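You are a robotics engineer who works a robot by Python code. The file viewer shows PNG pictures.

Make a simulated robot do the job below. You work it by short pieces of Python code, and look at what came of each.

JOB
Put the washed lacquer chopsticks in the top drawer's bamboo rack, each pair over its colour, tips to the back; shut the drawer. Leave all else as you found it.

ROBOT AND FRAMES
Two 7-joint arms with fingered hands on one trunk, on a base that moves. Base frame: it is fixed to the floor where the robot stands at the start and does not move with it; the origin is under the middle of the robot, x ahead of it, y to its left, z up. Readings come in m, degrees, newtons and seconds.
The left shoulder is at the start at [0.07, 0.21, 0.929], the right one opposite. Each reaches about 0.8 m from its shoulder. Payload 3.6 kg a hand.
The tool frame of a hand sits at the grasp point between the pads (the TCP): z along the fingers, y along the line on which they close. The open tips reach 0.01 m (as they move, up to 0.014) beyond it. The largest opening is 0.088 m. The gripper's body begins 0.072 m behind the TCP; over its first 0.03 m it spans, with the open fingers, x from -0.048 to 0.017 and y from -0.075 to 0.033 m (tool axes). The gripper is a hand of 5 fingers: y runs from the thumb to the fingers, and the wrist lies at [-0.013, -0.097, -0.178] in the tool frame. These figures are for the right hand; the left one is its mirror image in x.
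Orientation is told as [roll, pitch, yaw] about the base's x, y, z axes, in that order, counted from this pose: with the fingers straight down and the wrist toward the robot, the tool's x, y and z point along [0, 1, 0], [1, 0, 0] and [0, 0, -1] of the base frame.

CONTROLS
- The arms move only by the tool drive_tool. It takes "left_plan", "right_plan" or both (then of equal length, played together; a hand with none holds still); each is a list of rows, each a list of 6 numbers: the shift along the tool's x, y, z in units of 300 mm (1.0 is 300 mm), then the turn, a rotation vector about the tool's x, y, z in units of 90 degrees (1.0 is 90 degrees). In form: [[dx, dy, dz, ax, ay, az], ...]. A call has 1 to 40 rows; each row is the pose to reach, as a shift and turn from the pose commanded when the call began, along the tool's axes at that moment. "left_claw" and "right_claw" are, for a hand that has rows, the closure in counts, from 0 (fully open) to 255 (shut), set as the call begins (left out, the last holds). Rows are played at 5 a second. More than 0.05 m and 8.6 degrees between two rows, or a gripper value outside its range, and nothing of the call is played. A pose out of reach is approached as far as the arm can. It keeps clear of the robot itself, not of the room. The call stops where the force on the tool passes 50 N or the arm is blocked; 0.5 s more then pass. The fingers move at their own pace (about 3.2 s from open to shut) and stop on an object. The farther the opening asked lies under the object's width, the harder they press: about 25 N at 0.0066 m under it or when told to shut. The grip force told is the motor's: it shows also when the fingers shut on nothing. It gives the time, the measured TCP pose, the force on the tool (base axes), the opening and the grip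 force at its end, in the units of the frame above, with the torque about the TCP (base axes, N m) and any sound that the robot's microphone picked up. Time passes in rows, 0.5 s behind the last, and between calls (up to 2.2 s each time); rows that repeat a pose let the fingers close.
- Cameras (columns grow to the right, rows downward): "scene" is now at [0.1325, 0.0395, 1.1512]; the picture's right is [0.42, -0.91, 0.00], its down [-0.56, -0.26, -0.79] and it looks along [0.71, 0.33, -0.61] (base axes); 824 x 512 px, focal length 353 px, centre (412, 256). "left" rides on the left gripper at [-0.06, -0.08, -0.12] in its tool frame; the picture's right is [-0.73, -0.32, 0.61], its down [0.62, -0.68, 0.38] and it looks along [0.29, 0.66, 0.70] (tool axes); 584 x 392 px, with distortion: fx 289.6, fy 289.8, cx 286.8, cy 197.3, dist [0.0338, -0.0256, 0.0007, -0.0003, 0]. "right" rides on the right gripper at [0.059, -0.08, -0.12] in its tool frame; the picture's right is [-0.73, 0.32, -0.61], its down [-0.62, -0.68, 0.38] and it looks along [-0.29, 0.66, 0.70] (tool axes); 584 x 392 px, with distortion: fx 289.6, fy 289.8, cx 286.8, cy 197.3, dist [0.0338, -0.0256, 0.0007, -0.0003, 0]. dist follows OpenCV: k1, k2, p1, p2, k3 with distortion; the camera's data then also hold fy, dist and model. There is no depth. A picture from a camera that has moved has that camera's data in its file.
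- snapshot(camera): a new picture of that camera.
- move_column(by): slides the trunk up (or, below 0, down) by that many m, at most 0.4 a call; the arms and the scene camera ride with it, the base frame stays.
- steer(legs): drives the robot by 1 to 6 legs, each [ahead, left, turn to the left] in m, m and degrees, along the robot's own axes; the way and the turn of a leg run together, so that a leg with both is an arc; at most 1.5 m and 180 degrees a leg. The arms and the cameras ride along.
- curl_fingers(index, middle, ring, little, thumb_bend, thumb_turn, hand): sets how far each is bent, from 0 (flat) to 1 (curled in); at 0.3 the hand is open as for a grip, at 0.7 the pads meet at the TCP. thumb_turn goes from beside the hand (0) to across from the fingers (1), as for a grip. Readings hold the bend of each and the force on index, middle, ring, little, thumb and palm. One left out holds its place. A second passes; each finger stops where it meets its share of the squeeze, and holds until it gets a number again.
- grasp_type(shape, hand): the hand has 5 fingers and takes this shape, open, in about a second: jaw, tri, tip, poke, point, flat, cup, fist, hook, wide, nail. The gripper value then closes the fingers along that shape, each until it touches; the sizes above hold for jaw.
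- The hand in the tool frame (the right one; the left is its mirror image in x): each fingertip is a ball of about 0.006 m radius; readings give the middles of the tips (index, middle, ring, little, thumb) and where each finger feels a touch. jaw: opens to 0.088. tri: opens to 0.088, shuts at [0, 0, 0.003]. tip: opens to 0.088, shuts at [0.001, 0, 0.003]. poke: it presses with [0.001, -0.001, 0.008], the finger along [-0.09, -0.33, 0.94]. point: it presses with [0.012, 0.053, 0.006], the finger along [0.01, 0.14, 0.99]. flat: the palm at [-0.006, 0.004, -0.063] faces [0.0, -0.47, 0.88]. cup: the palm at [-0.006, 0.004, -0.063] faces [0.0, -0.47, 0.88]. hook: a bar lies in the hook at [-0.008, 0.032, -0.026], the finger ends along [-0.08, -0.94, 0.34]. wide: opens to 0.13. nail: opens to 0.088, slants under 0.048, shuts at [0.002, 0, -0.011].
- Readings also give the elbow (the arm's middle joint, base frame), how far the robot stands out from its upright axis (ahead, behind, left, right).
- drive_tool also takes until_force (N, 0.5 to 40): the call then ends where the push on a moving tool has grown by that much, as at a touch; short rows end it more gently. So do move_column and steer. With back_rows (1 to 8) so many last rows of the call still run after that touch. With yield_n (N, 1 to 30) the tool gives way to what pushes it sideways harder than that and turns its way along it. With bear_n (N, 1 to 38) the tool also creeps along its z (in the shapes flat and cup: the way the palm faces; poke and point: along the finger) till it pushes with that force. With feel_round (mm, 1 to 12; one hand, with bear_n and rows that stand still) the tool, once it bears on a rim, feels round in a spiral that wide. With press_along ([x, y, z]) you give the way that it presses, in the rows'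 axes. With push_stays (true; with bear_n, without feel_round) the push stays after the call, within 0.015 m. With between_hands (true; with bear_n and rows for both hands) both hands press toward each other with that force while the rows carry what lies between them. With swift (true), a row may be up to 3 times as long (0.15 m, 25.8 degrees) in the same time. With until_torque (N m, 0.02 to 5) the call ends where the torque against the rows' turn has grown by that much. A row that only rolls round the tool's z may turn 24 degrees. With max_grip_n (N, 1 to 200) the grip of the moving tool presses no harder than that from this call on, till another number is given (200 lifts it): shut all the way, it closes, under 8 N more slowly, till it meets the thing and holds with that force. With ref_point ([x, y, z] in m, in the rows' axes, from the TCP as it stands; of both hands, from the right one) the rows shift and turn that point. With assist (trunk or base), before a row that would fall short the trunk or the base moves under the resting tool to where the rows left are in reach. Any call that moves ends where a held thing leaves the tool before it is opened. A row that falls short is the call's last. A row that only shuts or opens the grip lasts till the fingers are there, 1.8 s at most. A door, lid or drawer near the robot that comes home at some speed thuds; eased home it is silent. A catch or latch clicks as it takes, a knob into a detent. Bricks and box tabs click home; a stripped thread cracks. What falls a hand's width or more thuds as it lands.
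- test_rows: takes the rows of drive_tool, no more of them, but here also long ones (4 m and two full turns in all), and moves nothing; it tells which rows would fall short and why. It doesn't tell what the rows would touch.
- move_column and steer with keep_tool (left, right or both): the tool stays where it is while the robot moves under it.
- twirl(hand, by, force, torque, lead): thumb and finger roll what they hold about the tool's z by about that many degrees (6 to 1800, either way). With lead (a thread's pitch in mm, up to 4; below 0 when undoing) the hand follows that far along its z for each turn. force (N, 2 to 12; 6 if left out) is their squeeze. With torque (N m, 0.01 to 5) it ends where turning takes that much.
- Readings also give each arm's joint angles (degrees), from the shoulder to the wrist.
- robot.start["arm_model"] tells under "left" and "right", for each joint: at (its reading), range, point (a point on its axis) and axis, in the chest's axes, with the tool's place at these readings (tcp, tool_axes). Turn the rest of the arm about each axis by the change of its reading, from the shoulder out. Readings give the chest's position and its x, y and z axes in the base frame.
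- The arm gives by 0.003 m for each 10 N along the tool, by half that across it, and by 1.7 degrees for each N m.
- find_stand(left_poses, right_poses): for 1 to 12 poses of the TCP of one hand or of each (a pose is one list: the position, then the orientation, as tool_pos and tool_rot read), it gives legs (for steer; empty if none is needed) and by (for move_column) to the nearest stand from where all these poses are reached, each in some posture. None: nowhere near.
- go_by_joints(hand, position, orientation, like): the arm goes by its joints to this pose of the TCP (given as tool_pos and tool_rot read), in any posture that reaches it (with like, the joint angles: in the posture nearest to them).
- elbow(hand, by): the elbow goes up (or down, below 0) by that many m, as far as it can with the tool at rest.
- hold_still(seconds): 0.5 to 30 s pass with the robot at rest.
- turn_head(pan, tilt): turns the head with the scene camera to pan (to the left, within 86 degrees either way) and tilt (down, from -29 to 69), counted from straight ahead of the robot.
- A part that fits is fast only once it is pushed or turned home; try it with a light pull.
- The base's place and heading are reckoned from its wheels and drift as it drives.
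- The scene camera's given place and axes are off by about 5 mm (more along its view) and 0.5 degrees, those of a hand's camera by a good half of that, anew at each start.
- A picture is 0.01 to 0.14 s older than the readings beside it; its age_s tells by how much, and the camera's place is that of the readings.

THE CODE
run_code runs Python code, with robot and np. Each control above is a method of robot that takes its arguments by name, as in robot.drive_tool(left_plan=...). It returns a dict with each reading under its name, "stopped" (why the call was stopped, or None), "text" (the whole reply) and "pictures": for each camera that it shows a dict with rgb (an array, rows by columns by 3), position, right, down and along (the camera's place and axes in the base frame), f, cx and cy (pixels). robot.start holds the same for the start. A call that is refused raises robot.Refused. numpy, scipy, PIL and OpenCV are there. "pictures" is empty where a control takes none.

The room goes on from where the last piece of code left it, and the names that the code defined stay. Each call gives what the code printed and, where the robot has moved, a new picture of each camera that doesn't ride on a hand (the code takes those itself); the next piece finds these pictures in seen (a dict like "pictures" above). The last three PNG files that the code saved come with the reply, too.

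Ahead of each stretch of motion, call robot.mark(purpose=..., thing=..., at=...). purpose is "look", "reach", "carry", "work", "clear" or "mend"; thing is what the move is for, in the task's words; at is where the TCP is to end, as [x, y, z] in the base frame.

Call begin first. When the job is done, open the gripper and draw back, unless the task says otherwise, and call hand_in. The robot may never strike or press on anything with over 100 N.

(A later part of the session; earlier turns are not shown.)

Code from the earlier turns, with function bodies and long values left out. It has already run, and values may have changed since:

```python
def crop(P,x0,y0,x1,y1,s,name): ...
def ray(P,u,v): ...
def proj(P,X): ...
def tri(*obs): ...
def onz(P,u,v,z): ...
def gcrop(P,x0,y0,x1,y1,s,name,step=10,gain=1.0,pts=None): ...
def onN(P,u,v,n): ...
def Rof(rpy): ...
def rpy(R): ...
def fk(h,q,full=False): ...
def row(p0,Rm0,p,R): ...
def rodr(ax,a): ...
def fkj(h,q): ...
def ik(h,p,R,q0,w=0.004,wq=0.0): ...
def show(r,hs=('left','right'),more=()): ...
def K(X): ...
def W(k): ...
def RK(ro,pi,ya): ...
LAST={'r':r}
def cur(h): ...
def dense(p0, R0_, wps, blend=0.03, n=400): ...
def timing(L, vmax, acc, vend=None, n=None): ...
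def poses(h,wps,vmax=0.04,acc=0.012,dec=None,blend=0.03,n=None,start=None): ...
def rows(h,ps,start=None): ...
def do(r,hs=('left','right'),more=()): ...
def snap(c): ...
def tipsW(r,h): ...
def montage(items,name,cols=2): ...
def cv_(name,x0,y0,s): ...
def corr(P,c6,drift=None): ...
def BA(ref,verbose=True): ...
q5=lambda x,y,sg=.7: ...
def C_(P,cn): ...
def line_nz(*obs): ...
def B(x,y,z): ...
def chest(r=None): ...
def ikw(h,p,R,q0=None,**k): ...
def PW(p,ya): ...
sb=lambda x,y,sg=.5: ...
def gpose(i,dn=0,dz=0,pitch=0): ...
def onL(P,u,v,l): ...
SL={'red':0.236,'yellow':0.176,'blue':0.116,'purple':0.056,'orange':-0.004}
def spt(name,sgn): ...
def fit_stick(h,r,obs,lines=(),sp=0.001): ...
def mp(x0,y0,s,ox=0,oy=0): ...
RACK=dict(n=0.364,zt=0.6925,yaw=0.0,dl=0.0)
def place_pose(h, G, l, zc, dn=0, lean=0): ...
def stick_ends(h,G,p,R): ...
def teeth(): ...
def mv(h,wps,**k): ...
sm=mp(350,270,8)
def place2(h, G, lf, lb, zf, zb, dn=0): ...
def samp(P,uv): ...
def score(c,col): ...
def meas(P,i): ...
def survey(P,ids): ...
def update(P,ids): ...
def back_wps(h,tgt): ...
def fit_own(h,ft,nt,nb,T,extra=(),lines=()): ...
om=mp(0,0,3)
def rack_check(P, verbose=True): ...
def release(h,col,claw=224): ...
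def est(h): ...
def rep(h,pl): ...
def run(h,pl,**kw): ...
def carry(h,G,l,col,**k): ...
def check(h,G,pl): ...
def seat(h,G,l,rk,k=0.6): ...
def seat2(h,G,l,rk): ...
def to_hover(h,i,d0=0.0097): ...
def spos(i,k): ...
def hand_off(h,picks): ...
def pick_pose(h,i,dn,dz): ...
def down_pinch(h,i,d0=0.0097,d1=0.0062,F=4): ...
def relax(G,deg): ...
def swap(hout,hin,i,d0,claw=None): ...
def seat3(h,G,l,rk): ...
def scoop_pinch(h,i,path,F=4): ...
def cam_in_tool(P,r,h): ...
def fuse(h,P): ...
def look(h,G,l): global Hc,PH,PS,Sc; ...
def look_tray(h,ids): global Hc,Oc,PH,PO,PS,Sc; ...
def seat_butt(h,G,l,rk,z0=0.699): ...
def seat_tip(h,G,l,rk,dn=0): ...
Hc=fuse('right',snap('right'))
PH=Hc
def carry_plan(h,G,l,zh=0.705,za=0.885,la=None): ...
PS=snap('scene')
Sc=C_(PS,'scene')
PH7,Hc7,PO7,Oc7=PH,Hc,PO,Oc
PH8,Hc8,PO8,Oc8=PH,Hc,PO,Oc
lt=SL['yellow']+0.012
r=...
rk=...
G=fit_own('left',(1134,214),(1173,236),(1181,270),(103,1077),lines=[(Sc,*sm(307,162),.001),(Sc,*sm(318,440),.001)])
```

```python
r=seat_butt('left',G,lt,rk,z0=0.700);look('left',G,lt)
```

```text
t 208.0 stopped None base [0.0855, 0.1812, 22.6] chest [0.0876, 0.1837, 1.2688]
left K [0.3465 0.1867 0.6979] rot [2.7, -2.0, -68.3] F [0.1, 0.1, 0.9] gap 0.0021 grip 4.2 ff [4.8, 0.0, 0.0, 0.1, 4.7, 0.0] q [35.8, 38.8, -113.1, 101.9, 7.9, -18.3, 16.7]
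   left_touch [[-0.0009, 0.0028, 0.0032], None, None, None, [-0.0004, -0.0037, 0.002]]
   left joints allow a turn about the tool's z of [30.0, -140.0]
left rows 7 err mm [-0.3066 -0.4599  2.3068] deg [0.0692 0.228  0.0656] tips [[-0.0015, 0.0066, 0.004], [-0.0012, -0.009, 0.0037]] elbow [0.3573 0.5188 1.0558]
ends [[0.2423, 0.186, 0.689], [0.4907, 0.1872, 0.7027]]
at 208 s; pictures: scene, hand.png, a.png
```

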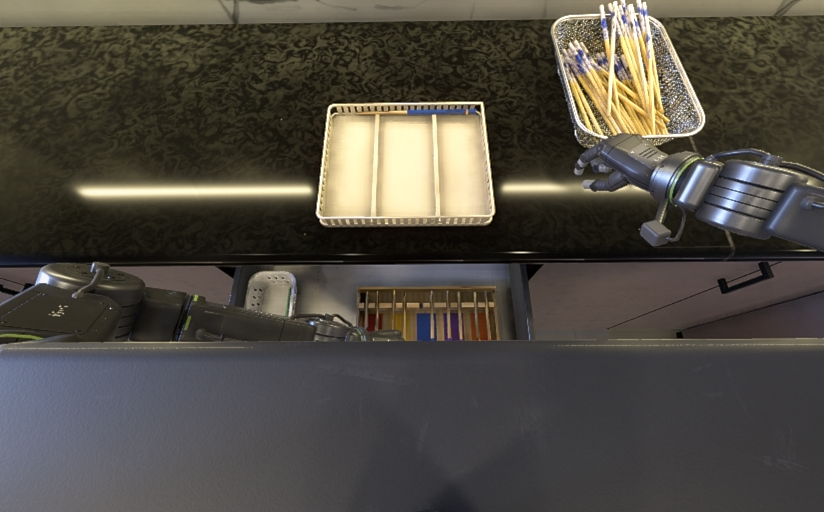

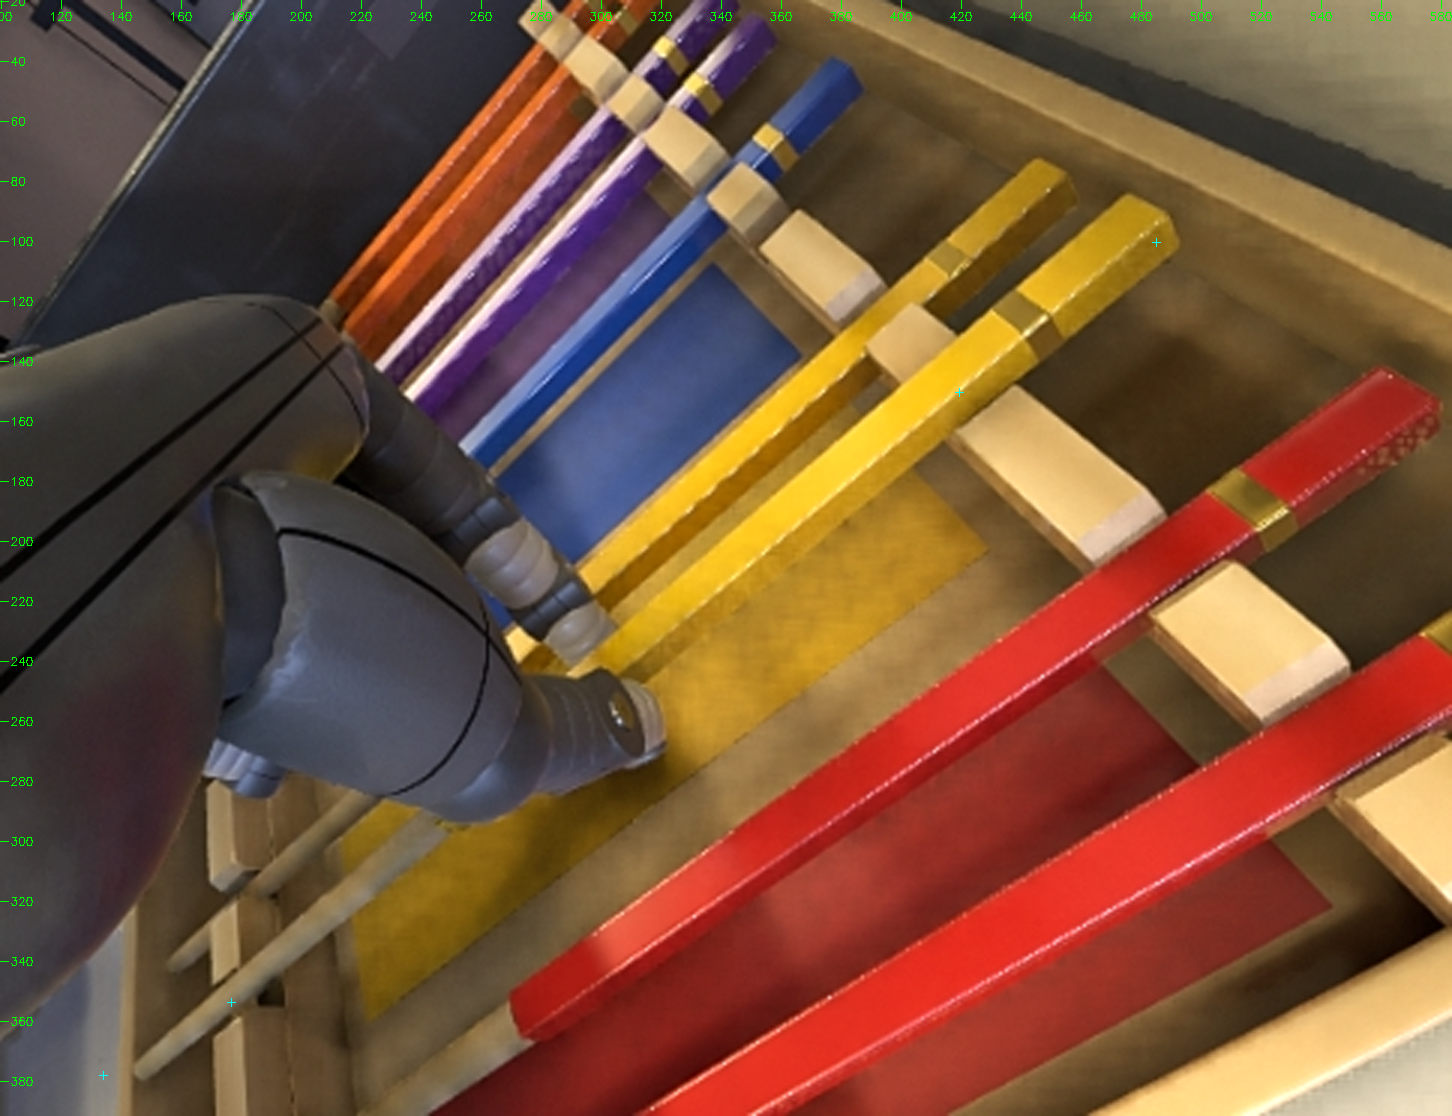

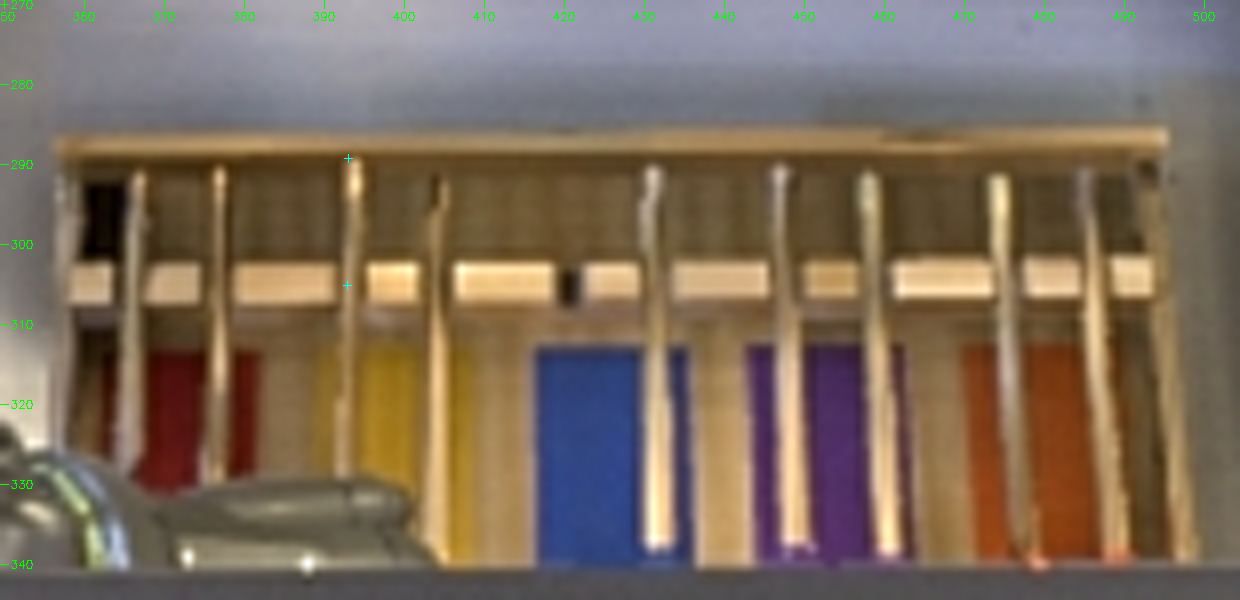

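```python
G1=G
G=fit_own('left',(1130,193),(1171,213),(1180,246),(136,1075),lines=[(Sc,*sm(355,162),.001),(Sc,*sm(344,450),.001)])
rk2=rack_check(Hc)
gcrop(PH,370,90,480,190,10,'a.png',step=10)
print(RACK)
```

```text
E [-104.4426    1.9575   -1.063 ] T [144.1189  -2.9268   8.6704] rot [ 1.8622 -2.2603 -1.0886] res [-0.7 -0.7  0.2  0.3  0.6  0.7  0.2 -0.2  1.4 -0.7 -1.1  0.9  0.2]
ends (array([0.2417, 0.1862, 0.6935]), array([0.4905, 0.1872, 0.6955]))
rack seen off by n, l front, l back, bias (mm) [ 1.0369 -0.2752 -2.5072  1.3485] 26 22.0
{'n': 0.3658, 'zt': 0.6935, 'yaw': 0.0, 'dl': -0.0005}
at 208 s; pictures: a.png
```

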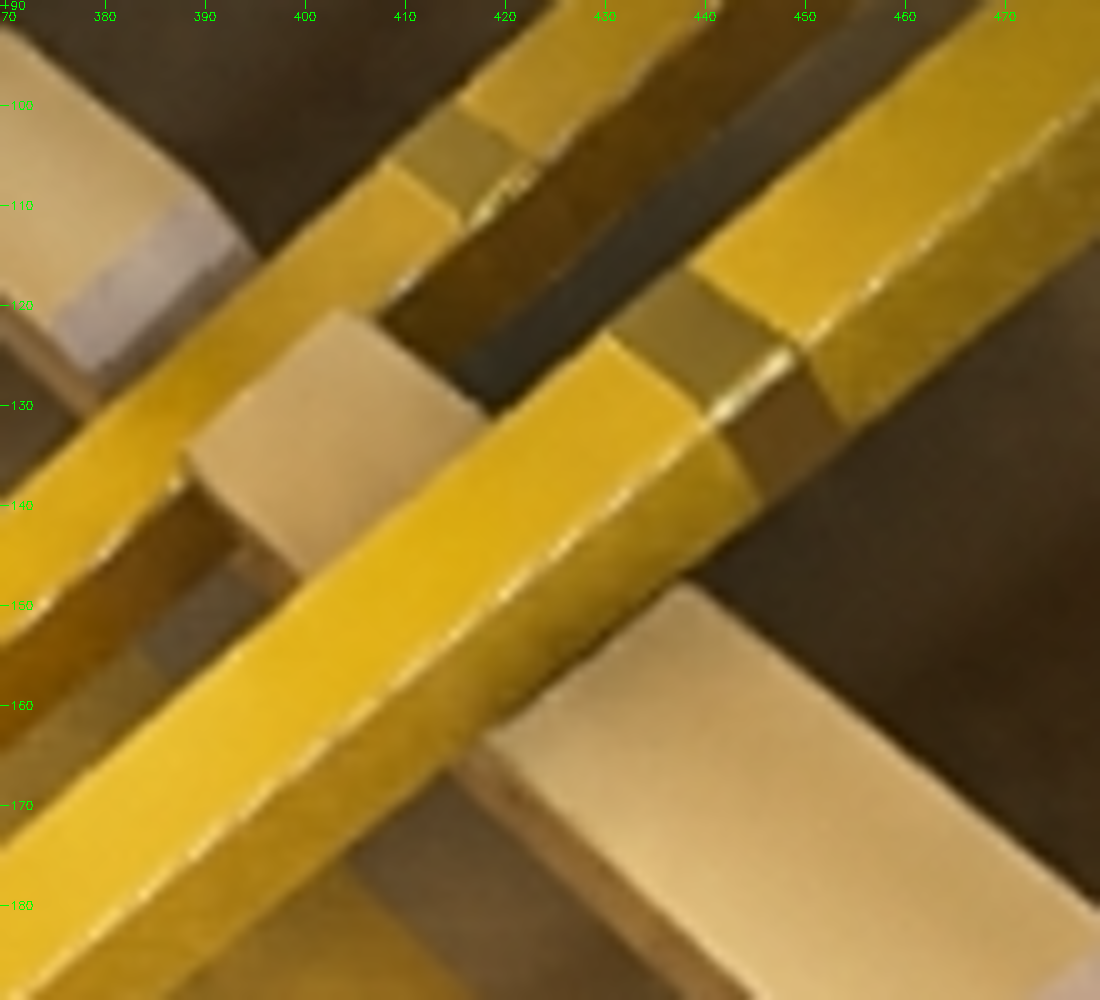

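```python
for z in (0.6925,0.6935,0.6945):
    print(z,[K(onz(Hc,*p,z))[:2].round(4).tolist() for p in [(375,123),(389.5,108),(388.3,135.3),(403.5,120.3),(418,163.5),(438,147.8)]])
print(K(np.array(Hc['position'])))
# stick edges at the band
for z in (0.692,0.6937,0.695):
    print(z,K(onz(Hc,430.3,122.7,z+0.00375)).round(4),K(onz(Hc,440.5,131.7,z+0.00375)).round(4),K(onz(Hc,445.6,139.6,z-0.00375)).round(4))
print(LAST['r']['text'][:1500])
```

```text
0.6925 [[0.2781, 0.1554], [0.2682, 0.1545], [0.2781, 0.168], [0.2685, 0.1672], [0.2783, 0.1917], [0.2684, 0.1919]]
0.6935 [[0.2782, 0.1564], [0.2684, 0.1556], [0.2782, 0.1688], [0.2687, 0.1681], [0.2784, 0.1924], [0.2686, 0.1926]]
0.6945 [[0.2783, 0.1574], [0.2686, 0.1566], [0.2783, 0.1697], [0.2689, 0.169], [0.2785, 0.193], [0.2687, 0.1933]]
[0.2883 0.2705 0.8076]
0.692 [0.2631 0.1816 0.6958] [0.2636 0.1887 0.6958] [0.2632 0.1882 0.6882]
0.6937 [0.2635 0.1829 0.6974] [0.2639 0.19   0.6974] [0.2636 0.1894 0.6899]
0.695 [0.2638 0.184  0.6988] [0.2642 0.1909 0.6988] [0.2638 0.1903 0.6912]
clock: 208.0
left_tool_pos: [0.2482, 0.3055, 0.6979]
left_tool_rot: [2.7, -2.0, -68.3]
left_force: [0.1, 0.1, 0.9]
left_wrist_torque: [-0.02, 0.04, 0.02]
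left_finger_gap: 0.0021
left_grip_force: 4.2
left_shape: tip
left_bend: [0.68, 0.98, 1.0, 1.0, 0.69, 1.0]
left_finger forces: [4.8, 0.0, 0.0, 0.1, 4.7, 0.0]
left_fingertips: [[-0.0015, 0.0066, 0.004], [0.0063, -0.0031, -0.0461], [0.0213, -0.0041, -0.053], [0.0312, -0.0061, -0.057], [-0.0012, -0.009, 0.0037]]
left_touch: [[-0.0009, 0.0028, 0.0032], -, -, -, [-0.0004, -0.0037, 0.002]]
left_joint angles: [35.8, 38.8, -113.1, 101.9, 7.9, -18.3, 16.7]
left_elbow: [0.1305, 0.6163, 1.0558]
right_tool_pos: [0.5841, 0.1107, 0.9906]
right_tool_rot: [0.2, -19.9, 53.8]
right_force: [0.0, 0.2, 0.2]
right_wrist_torque: [0.0, 0.0, 0.02]
right_finger_gap: 0.01
right_grip_force: 0.1
right_shape: tip
right_bend: [0.64, 0.93, 0.95, 0.96, 0.66, 1.0]
right_finger forces: [0.0, 0.0, 0.0, 0.0, 0.0, 0.1]
right_fingertips: [[0.0012, 0.0112, 0.0036], [-0.0075, -0.0031, -0.0385], [-0.0213, -0.006, -0.0465], [-0.0312, -0.007, -0.052], [0.0006, -0.0113, 0.0025]]
right_joint angles: [68.9, 88.4, -100.3, 129.1, 19.2, -15.8, 56.0]
right_elbow: [0.3828, -0.2528, 1.2507]
left joints allow a turn about the tool's z of: [30.0, -140.0]
trunk travel left (down, up): [-0.806, 0.134]
robot x, y, heading: [0.0855, 0.1812, 22.6]
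stands out: [0.464, 0.267, 0.454, 0.583]
chest position: [0.0876, 0.1837, 1.2688]
chest axes: [[0.9223, 0.3865, -0.0015], [-0.3865, 0.9223,
at 208 s; pictures: none, as the robot has not moved
```

```python
lf,lb,dn=0.1853+0.0005,0.1868+0.0005,0.0004
wps=[place2('left',G,lf,lb,0.6930,0.692,dn),place2('left',G,lf+0.0003,lb,0.6865,0.6875,dn)]
r=run('left',poses('left',wps,vmax=0.004,acc=0.002,dec=0.002,blend=0.001),until_force=3);look('left',G,lt)
```

```text
t 209.6 stopped stopped in row 4 (left hand): the force on the tool changed by as much as was asked; the commanded pose now lies on the row's line, as far along as the tool got base [0.0855, 0.1812, 22.6] chest [0.0878, 0.1838, 1.2688]
left K [0.3469 0.1842 0.6932] rot [2.2, -2.0, -68.2] F [0.4, -0.2, 0.2] gap 0.0017 grip 4.1 ff [5.0, 0.0, 0.0, 0.0, 5.1, 0.1] q [36.2, 37.9, -113.6, 100.6, 9.0, -17.5, 16.7]
   left_touch [[-0.0011, 0.0031, 0.0028], None, None, None, [-0.0007, -0.0044, 0.0034]]
   left joints allow a turn about the tool's z of [30.0, -130.0]
   stopped in row 4 (left hand) the force on the tool changed by as much as was asked; the commanded pose now lies on the row's line, as far along as the tool got
left rows 4 err mm [ 0.7294 -1.8538  3.2829] deg [-0.1607  0.3928 -0.0521] tips [[-0.0004, 0.007, 0.0034], [-0.0012, -0.009, 0.0037]] elbow [0.3586 0.5149 1.0551]
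ends [[0.243, 0.1844, 0.6895], [0.4918, 0.1856, 0.6893]]
at 210 s; pictures: scene, hand.png, a.png
```

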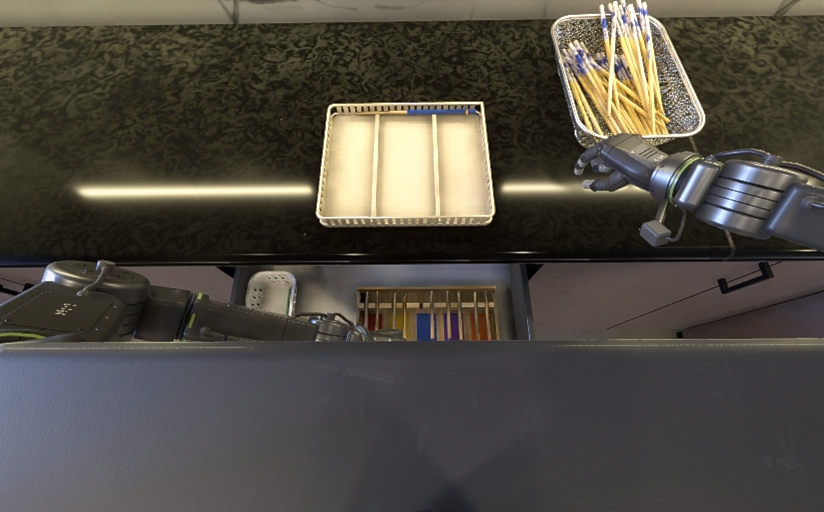

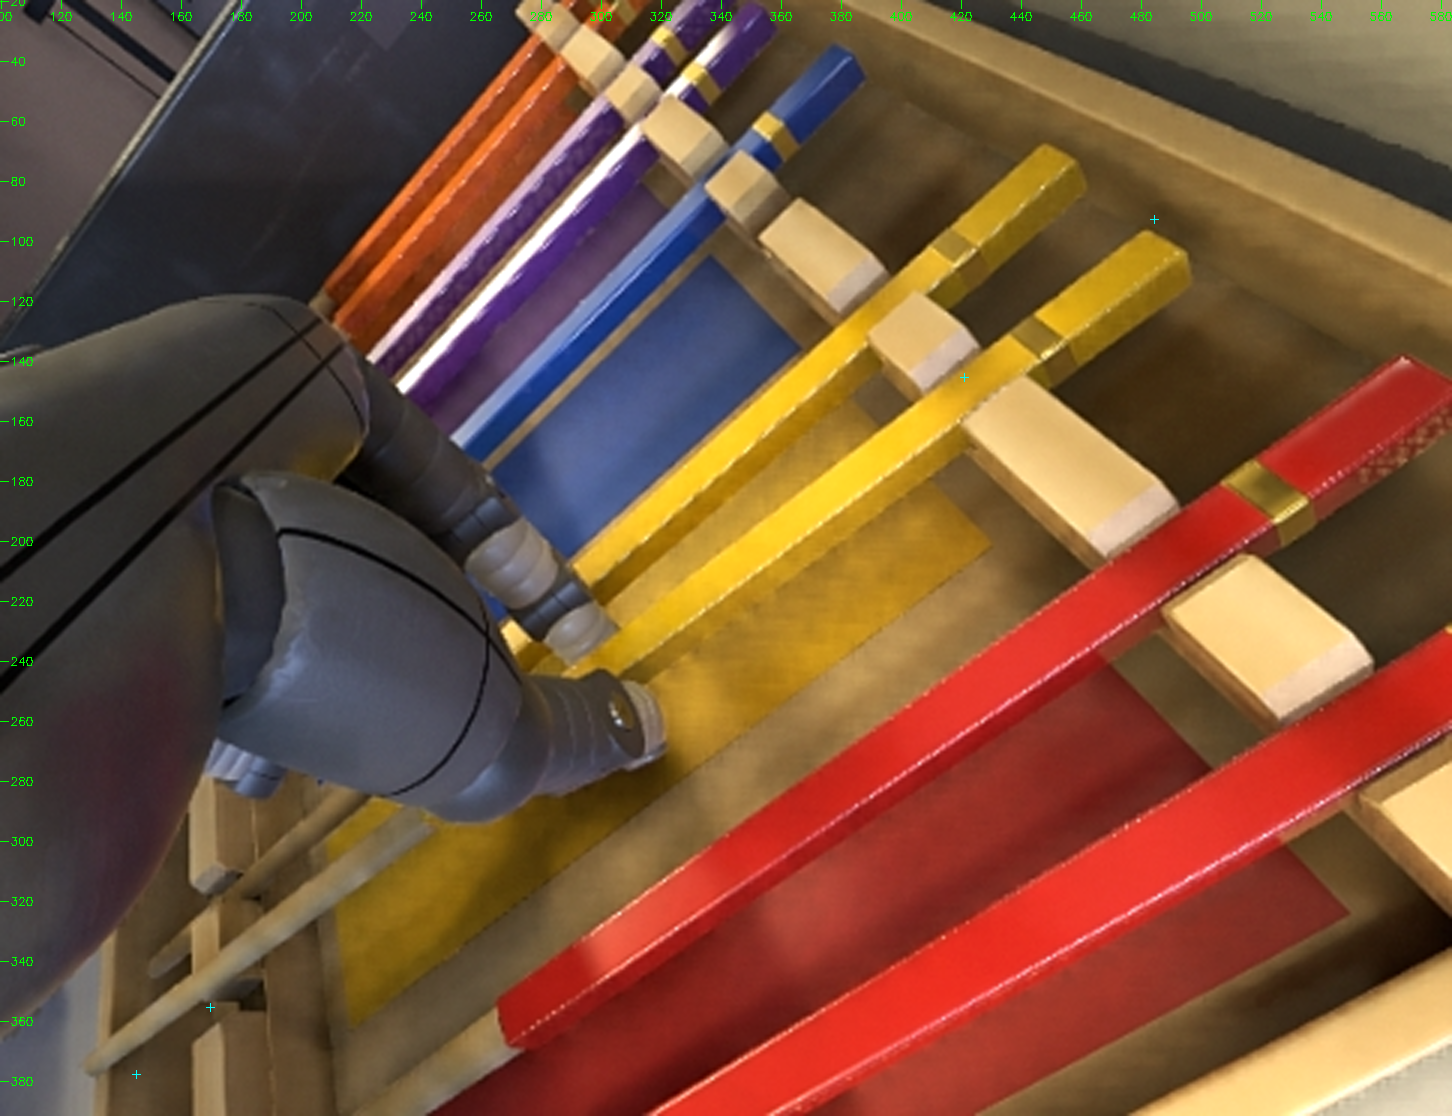

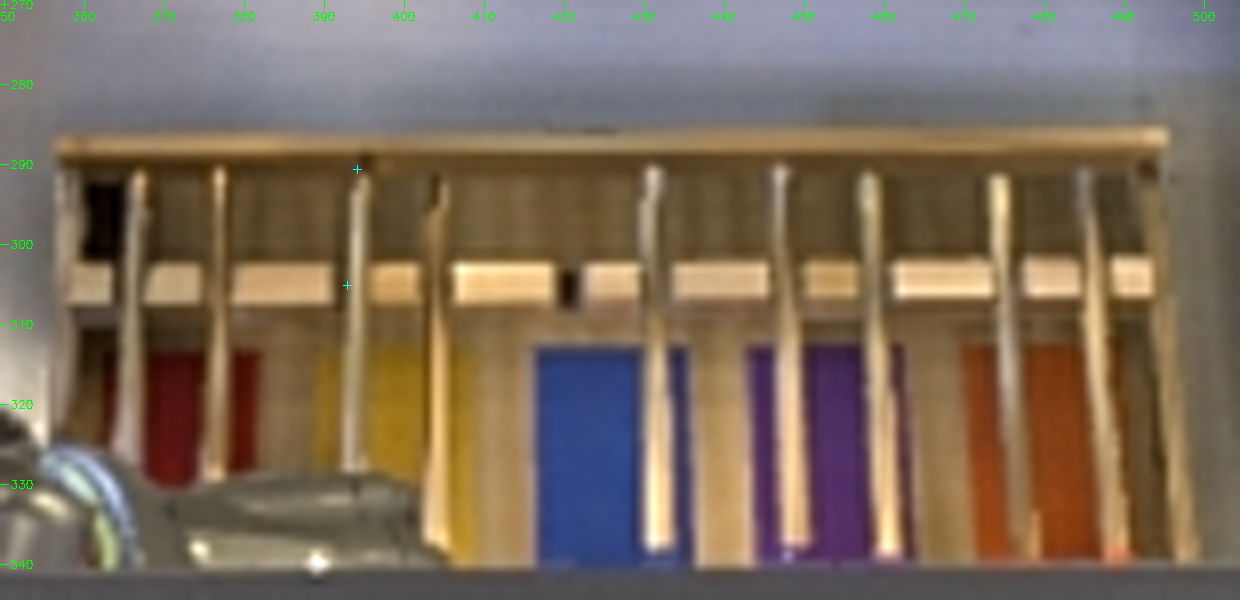

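```python
G=fit_own('left',(1146,229),(1186,251),(1191,286),(84,1072),lines=[(Sc,*sm(363,170),.001),(Sc,*sm(352,450),.001)])
rk2=rack_check(Hc)
gcrop(PH,120,290,230,392,10,'b.png',step=10,gain=1.3)
print(K(est('left')[0]),K(cur('left')[0]))
```

```text
E [-104.4151    0.7639    6.4277] T [144.1953  -1.7266  -2.9587] rot [ 2.1035  2.1514 -0.6133] res [-0.5 -0.   0.2  0.4  0.3 -0.1  0.3 -0.5  1.6 -0.4 -0.7  1.1  0.2]
ends (array([0.2433, 0.1853, 0.682 ]), array([0.4914, 0.1848, 0.701 ]))
rack seen off by n, l front, l back, bias (mm) [-0.6084  1.6426  1.4761 -0.6319] 25 20.0
[0.3474 0.1849 0.6924] [0.3474 0.1849 0.6924]
at 210 s; pictures: b.png
```

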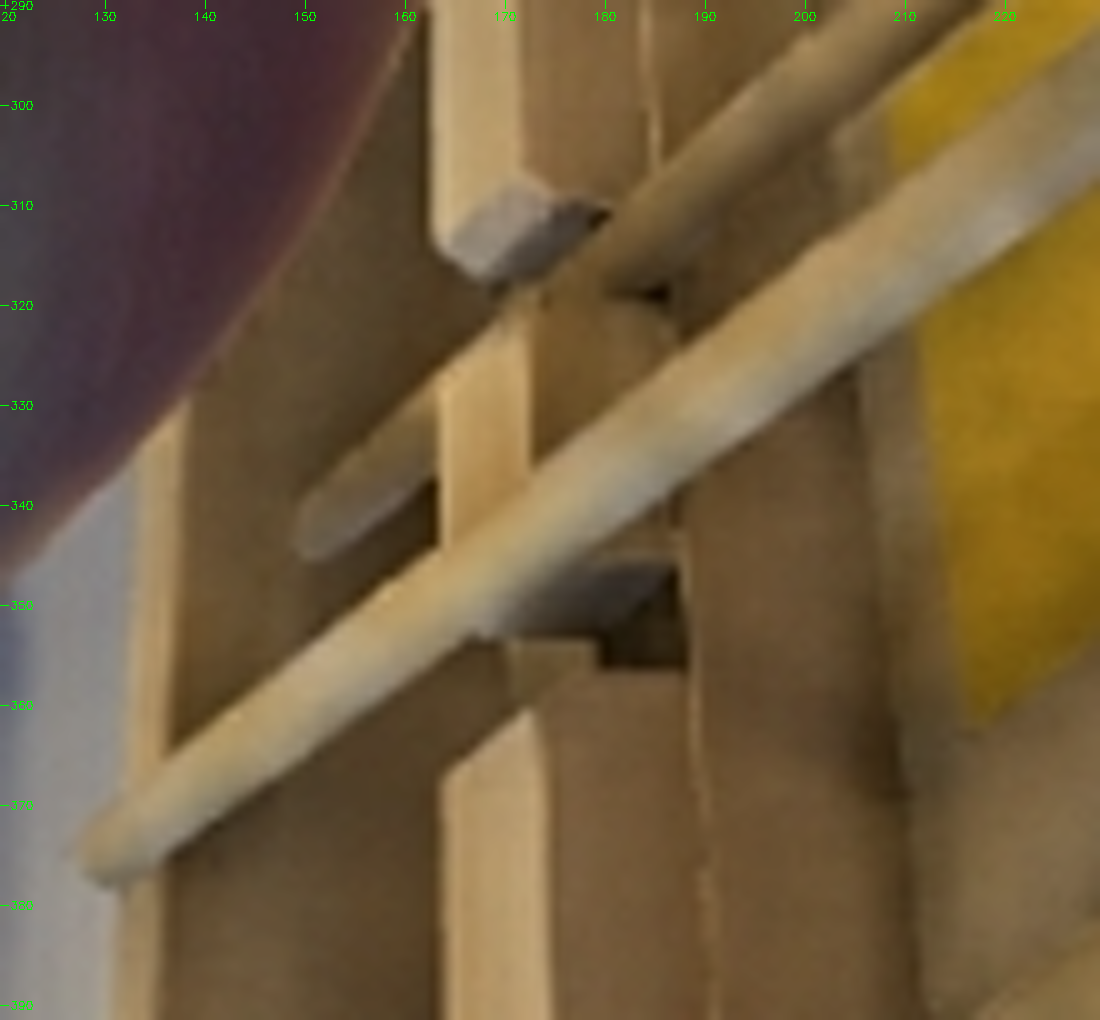

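```python
for z in (0.69,0.695,0.70,0.705):
    print(z,'rail inner hand',K(onz(Hc,137.8,335,z)).round(4),K(onz(Hc,135.3,385,z)).round(4),'scene',K(onz(Sc,*sm(300,155),z)).round(4),'tip',K(onz(Hc,128.3,376,z)).round(4),K(onz(Sc,*sm(366,155),z)).round(4))
print('notch edges',[K(onz(Hc,*p,0.6935)).round(4).tolist() for p in [(164,367),(173,360.5),(163.5,327),(172.3,320.5),(163,313.5),(171.8,307)]])
for z in (0.693,0.696,0.70,0.703): print(z,K(onz(Hc,168,346.5,z)).round(4),K(onz(Sc,*sm(357,280),z)).round(4))
print(K(onz(Sc,*sm(333,280),.6935)),K(onz(Sc,*sm(421,280),.6935)),K(onz(Sc,*sm(453,280),.6935)))
gcrop(PS,380,280,415,330,20,'a.png',gain=1.5,step=5)
```

```text
0.69 rail inner hand [0.5019 0.1519 0.69  ] [0.5024 0.1856 0.69  ] scene [0.496  0.2016 0.69  ] tip [0.5122 0.1758 0.69  ] [0.4959 0.1831 0.69  ]
0.695 rail inner hand [0.4925 0.1571 0.695 ] [0.493  0.1893 0.695 ] scene [0.4945 0.2012 0.695 ] tip [0.5024 0.1799 0.695 ] [0.4943 0.1828 0.695 ]
0.7 rail inner hand [0.4832 0.1622 0.7   ] [0.4837 0.193  0.7   ] scene [0.4929 0.2008 0.7   ] tip [0.4926 0.184  0.7   ] [0.4928 0.1825 0.7   ]
0.705 rail inner hand [0.4739 0.1674 0.705 ] [0.4743 0.1967 0.705 ] scene [0.4914 0.2004 0.705 ] tip [0.4828 0.1882 0.705 ] [0.4912 0.1822 0.705 ]
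notch edges [[0.4636, 0.1916, 0.6935], [0.4543, 0.1921, 0.6935], [0.4634, 0.1666, 0.6935], [0.4534, 0.1675, 0.6935], [0.4637, 0.1568, 0.6935], [0.4534, 0.1579, 0.6935]]
0.693 [0.4597 0.1812 0.693 ] [0.4593 0.1849 0.693 ]
0.696 [0.4551 0.1836 0.696 ] [0.4585 0.1847 0.696 ]
0.7 [0.4489 0.1868 0.7   ] [0.4574 0.1845 0.7   ]
0.703 [0.4443 0.1891 0.703 ] [0.4566 0.1843 0.703 ]
[0.4592 0.1915 0.6935] [0.459  0.1673 0.6935] [0.459  0.1586 0.6935]
at 210 s; pictures: a.png
```

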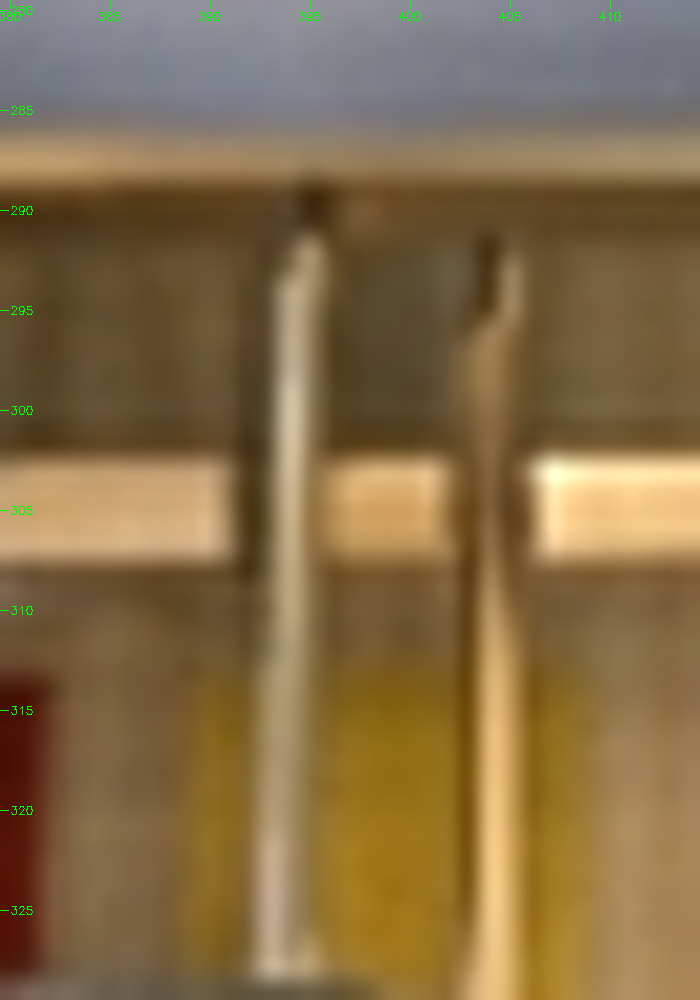

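```python
lf,lb,dn=0.1856+0.0005,0.1876+0.0005,0.0002
wps=[place2('left',G,lf,lb,0.6848,0.6983,dn),place2('left',G,lf,lb,0.686,0.6872,dn)]
pl=poses('left',wps,vmax=0.002,acc=0.002,dec=0.002,blend=0.0005);print([K(p).round(4).tolist() for p,_ in pl])
r=run('left',pl,until_force=3);look('left',G,lt)
```

```text
[[0.3468, 0.1855, 0.6925], [0.3462, 0.186, 0.6926], [0.3461, 0.1862, 0.6924], [0.3461, 0.1862, 0.6921], [0.3461, 0.1862, 0.6918], [0.3461, 0.1862, 0.6914], [0.3461, 0.1862, 0.6911], [0.3461, 0.1862, 0.6908], [0.3461, 0.1862, 0.6905], [0.3461, 0.1862, 0.6902], [0.3461, 0.1862, 0.6899], [0.3462, 0.1862, 0.6896], [0.3462, 0.1862, 0.6893], [0.3462, 0.1862, 0.689]]
t 212.7 stopped None base [0.0855, 0.1812, 22.6] chest [0.0878, 0.1837, 1.2688]
left K [0.3428 0.186  0.6887] rot [-1.6, -1.7, -67.3] F [0.4, 0.3, 0.3] gap 0.0017 grip 4.2 ff [4.5, 0.0, 0.0, 0.0, 4.4, 0.1] q [38.9, 36.5, -116.8, 99.1, 14.1, -15.5, 17.5]
   left_touch [[-0.0007, 0.0035, 0.0026], None, None, None, [-0.0002, -0.0042, 0.0031]]
   left joints allow a turn about the tool's z of [30.0, -140.0]
left rows 14 err mm [-3.353  -0.1509 -0.2629] deg [ 0.4109 -0.1658  0.0692] tips [[-0.0004, 0.0071, 0.0034], [-0.0012, -0.009, 0.0037]] elbow [0.3754 0.5097 1.0561]
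ends [[0.2386, 0.1851, 0.6852], [0.4873, 0.1879, 0.6877]]
at 213 s; pictures: scene, hand.png, a.png
```

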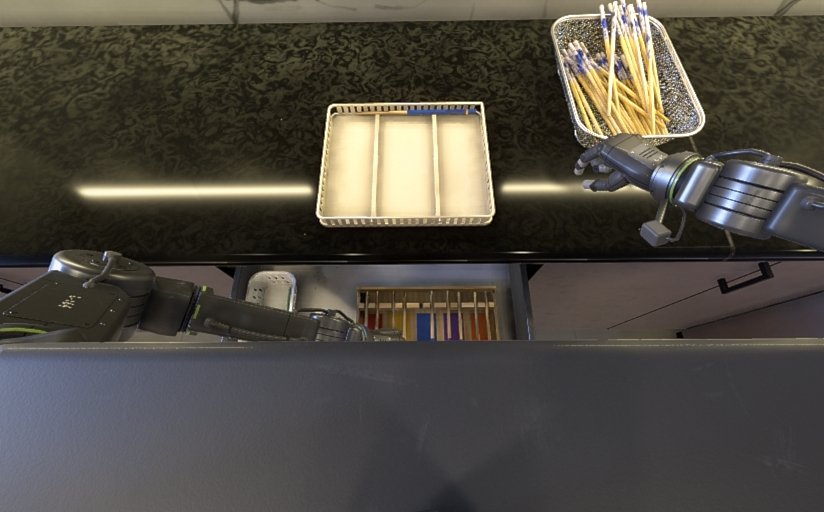

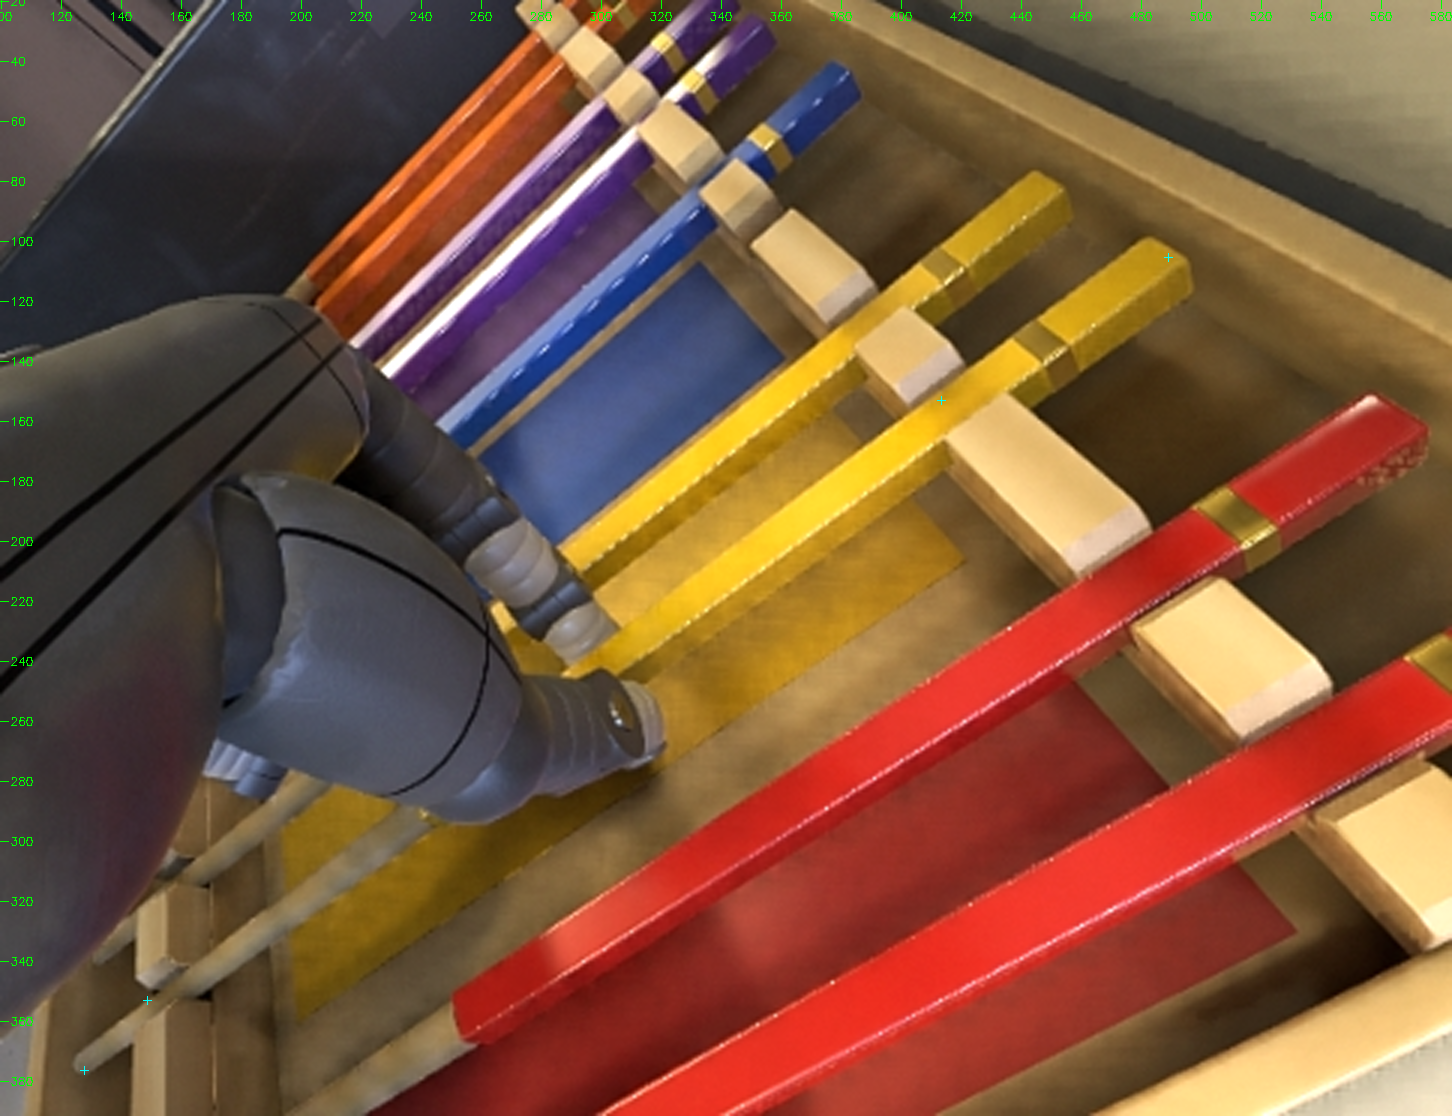

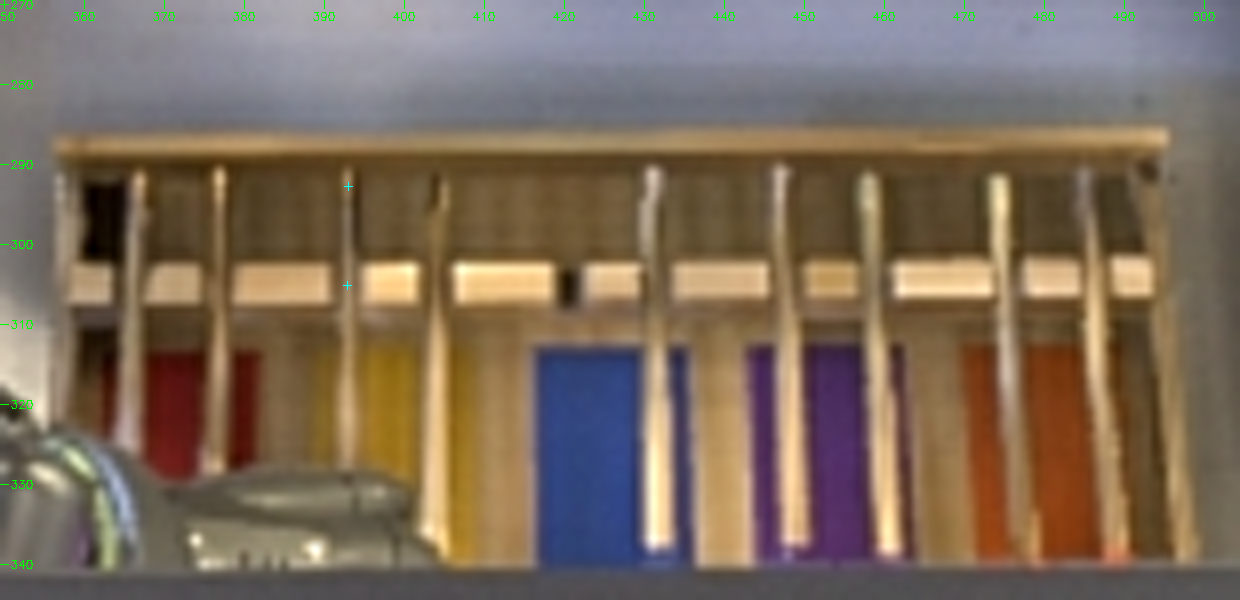

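```python
r,ok=release('left','yellow',224);print(ok)
PS=snap('scene');Sc=C_(PS,'scene');PO=snap('right');Oc=C_(PO,'right');update(Sc,[9])
import matplotlib
print('mpl')
```

```text
t 214.3 stopped None base [0.0855, 0.1812, 22.6] chest [0.0877, 0.1837, 1.2688]
left K [0.3429 0.1861 0.6887] rot [-1.6, -1.7, -67.3] F [-0.3, -0.3, 1.1] gap 0.008 grip 0.1 ff [0.1, 0.0, 0.1, 0.1, 0.0, 0.0] q [39.0, 36.5, -116.8, 99.1, 14.2, -15.5, 17.5]
   left_mean force [-0.02, -0.06, 0.05]
   right_mean force [-0.02, 0.03, -0.03]
   left joints allow a turn about the tool's z of [30.0, -140.0]
tips [[-0.0002, 0.0115, 0.0043], [0.0003, -0.0116, 0.0023]]
True
9 blue [0.8224 0.1122 0.8807] yaw -0.3 moved -0.3 0.2
Traceback (most recent call last):
  File "code103", line 3, in <module>
    import matplotlib
ModuleNotFoundError: No module named 'matplotlib'
at 214 s; pictures: scene, rel.png
```

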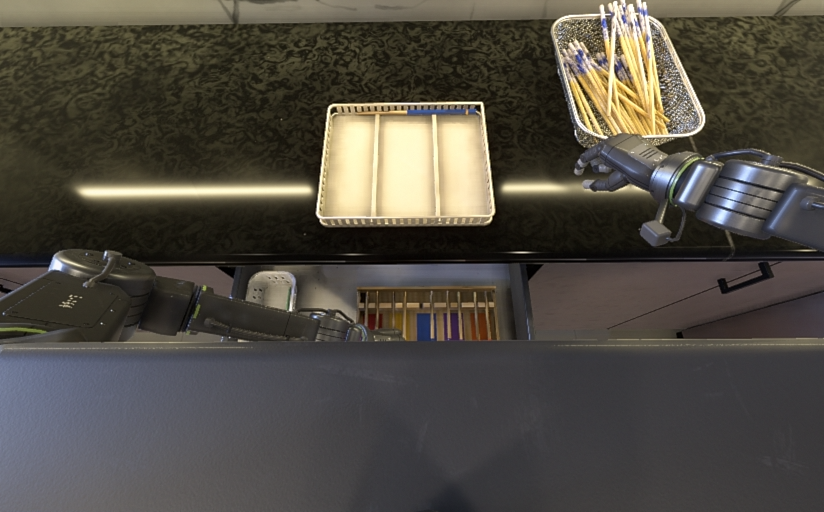

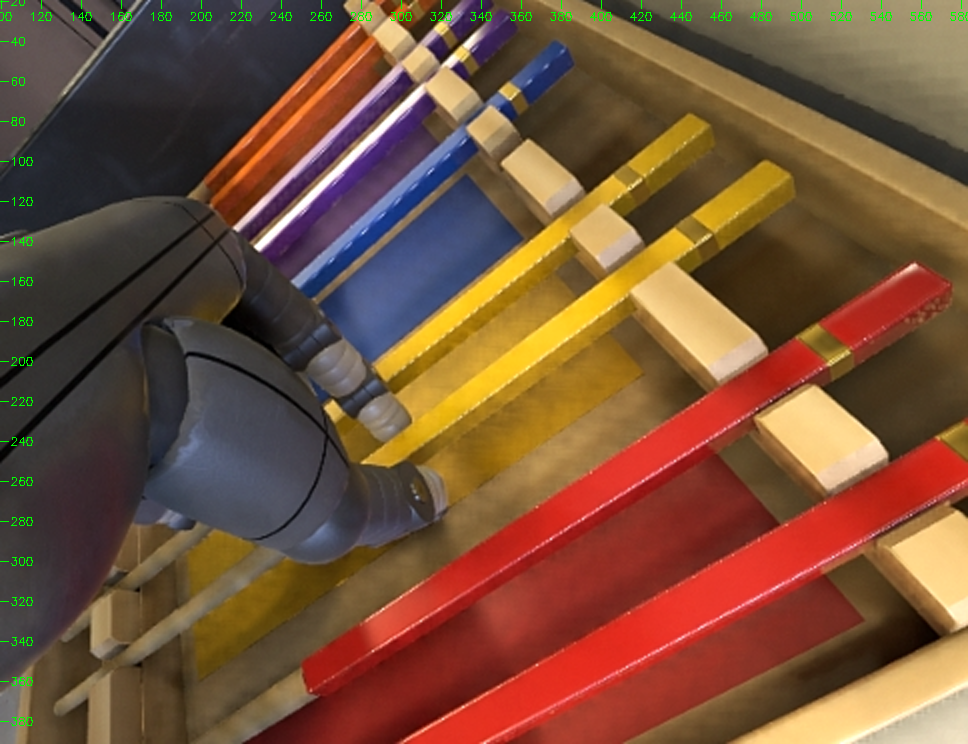

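```python
gcrop(PO,180,80,280,180,10,'b.png',step=10)
gcrop(PS,395,98,455,122,20,'a.png',step=5)
gcrop(PH8,290,70,410,180,9,'hand.png',step=10)
print(K(Oc['position']),K(Sc['position']),K(Hc8['position']),K(Hc7['position']))
print({j:robot.start['arm_model']['left'][j] for j in robot.start['arm_model']['left']} if False else [ (j.get('range')) for j in robot.start['arm_model']['left']['joints']])
```

```text
[ 0.453  -0.1335  1.0749] [0.2611 0.1385 1.4483] [0.6956 0.0838 0.9916] [0.6923 0.0831 1.0178]
Traceback (most recent call last):
  File "code104", line 5, in <module>
    print({j:robot.start['arm_model']['left'][j] for j in robot.start['arm_model']['left']} if False else [ (j.get('range')) for j in robot.start['arm_model']['left']['joints']])
                                                                                                                                      ~~~~~~~~~~~~~~~~~~~~~~~~~~~~~~~~^^^^^^^^^^
KeyError: 'joints'
at 214 s; pictures: b.png, a.png, hand.png
```

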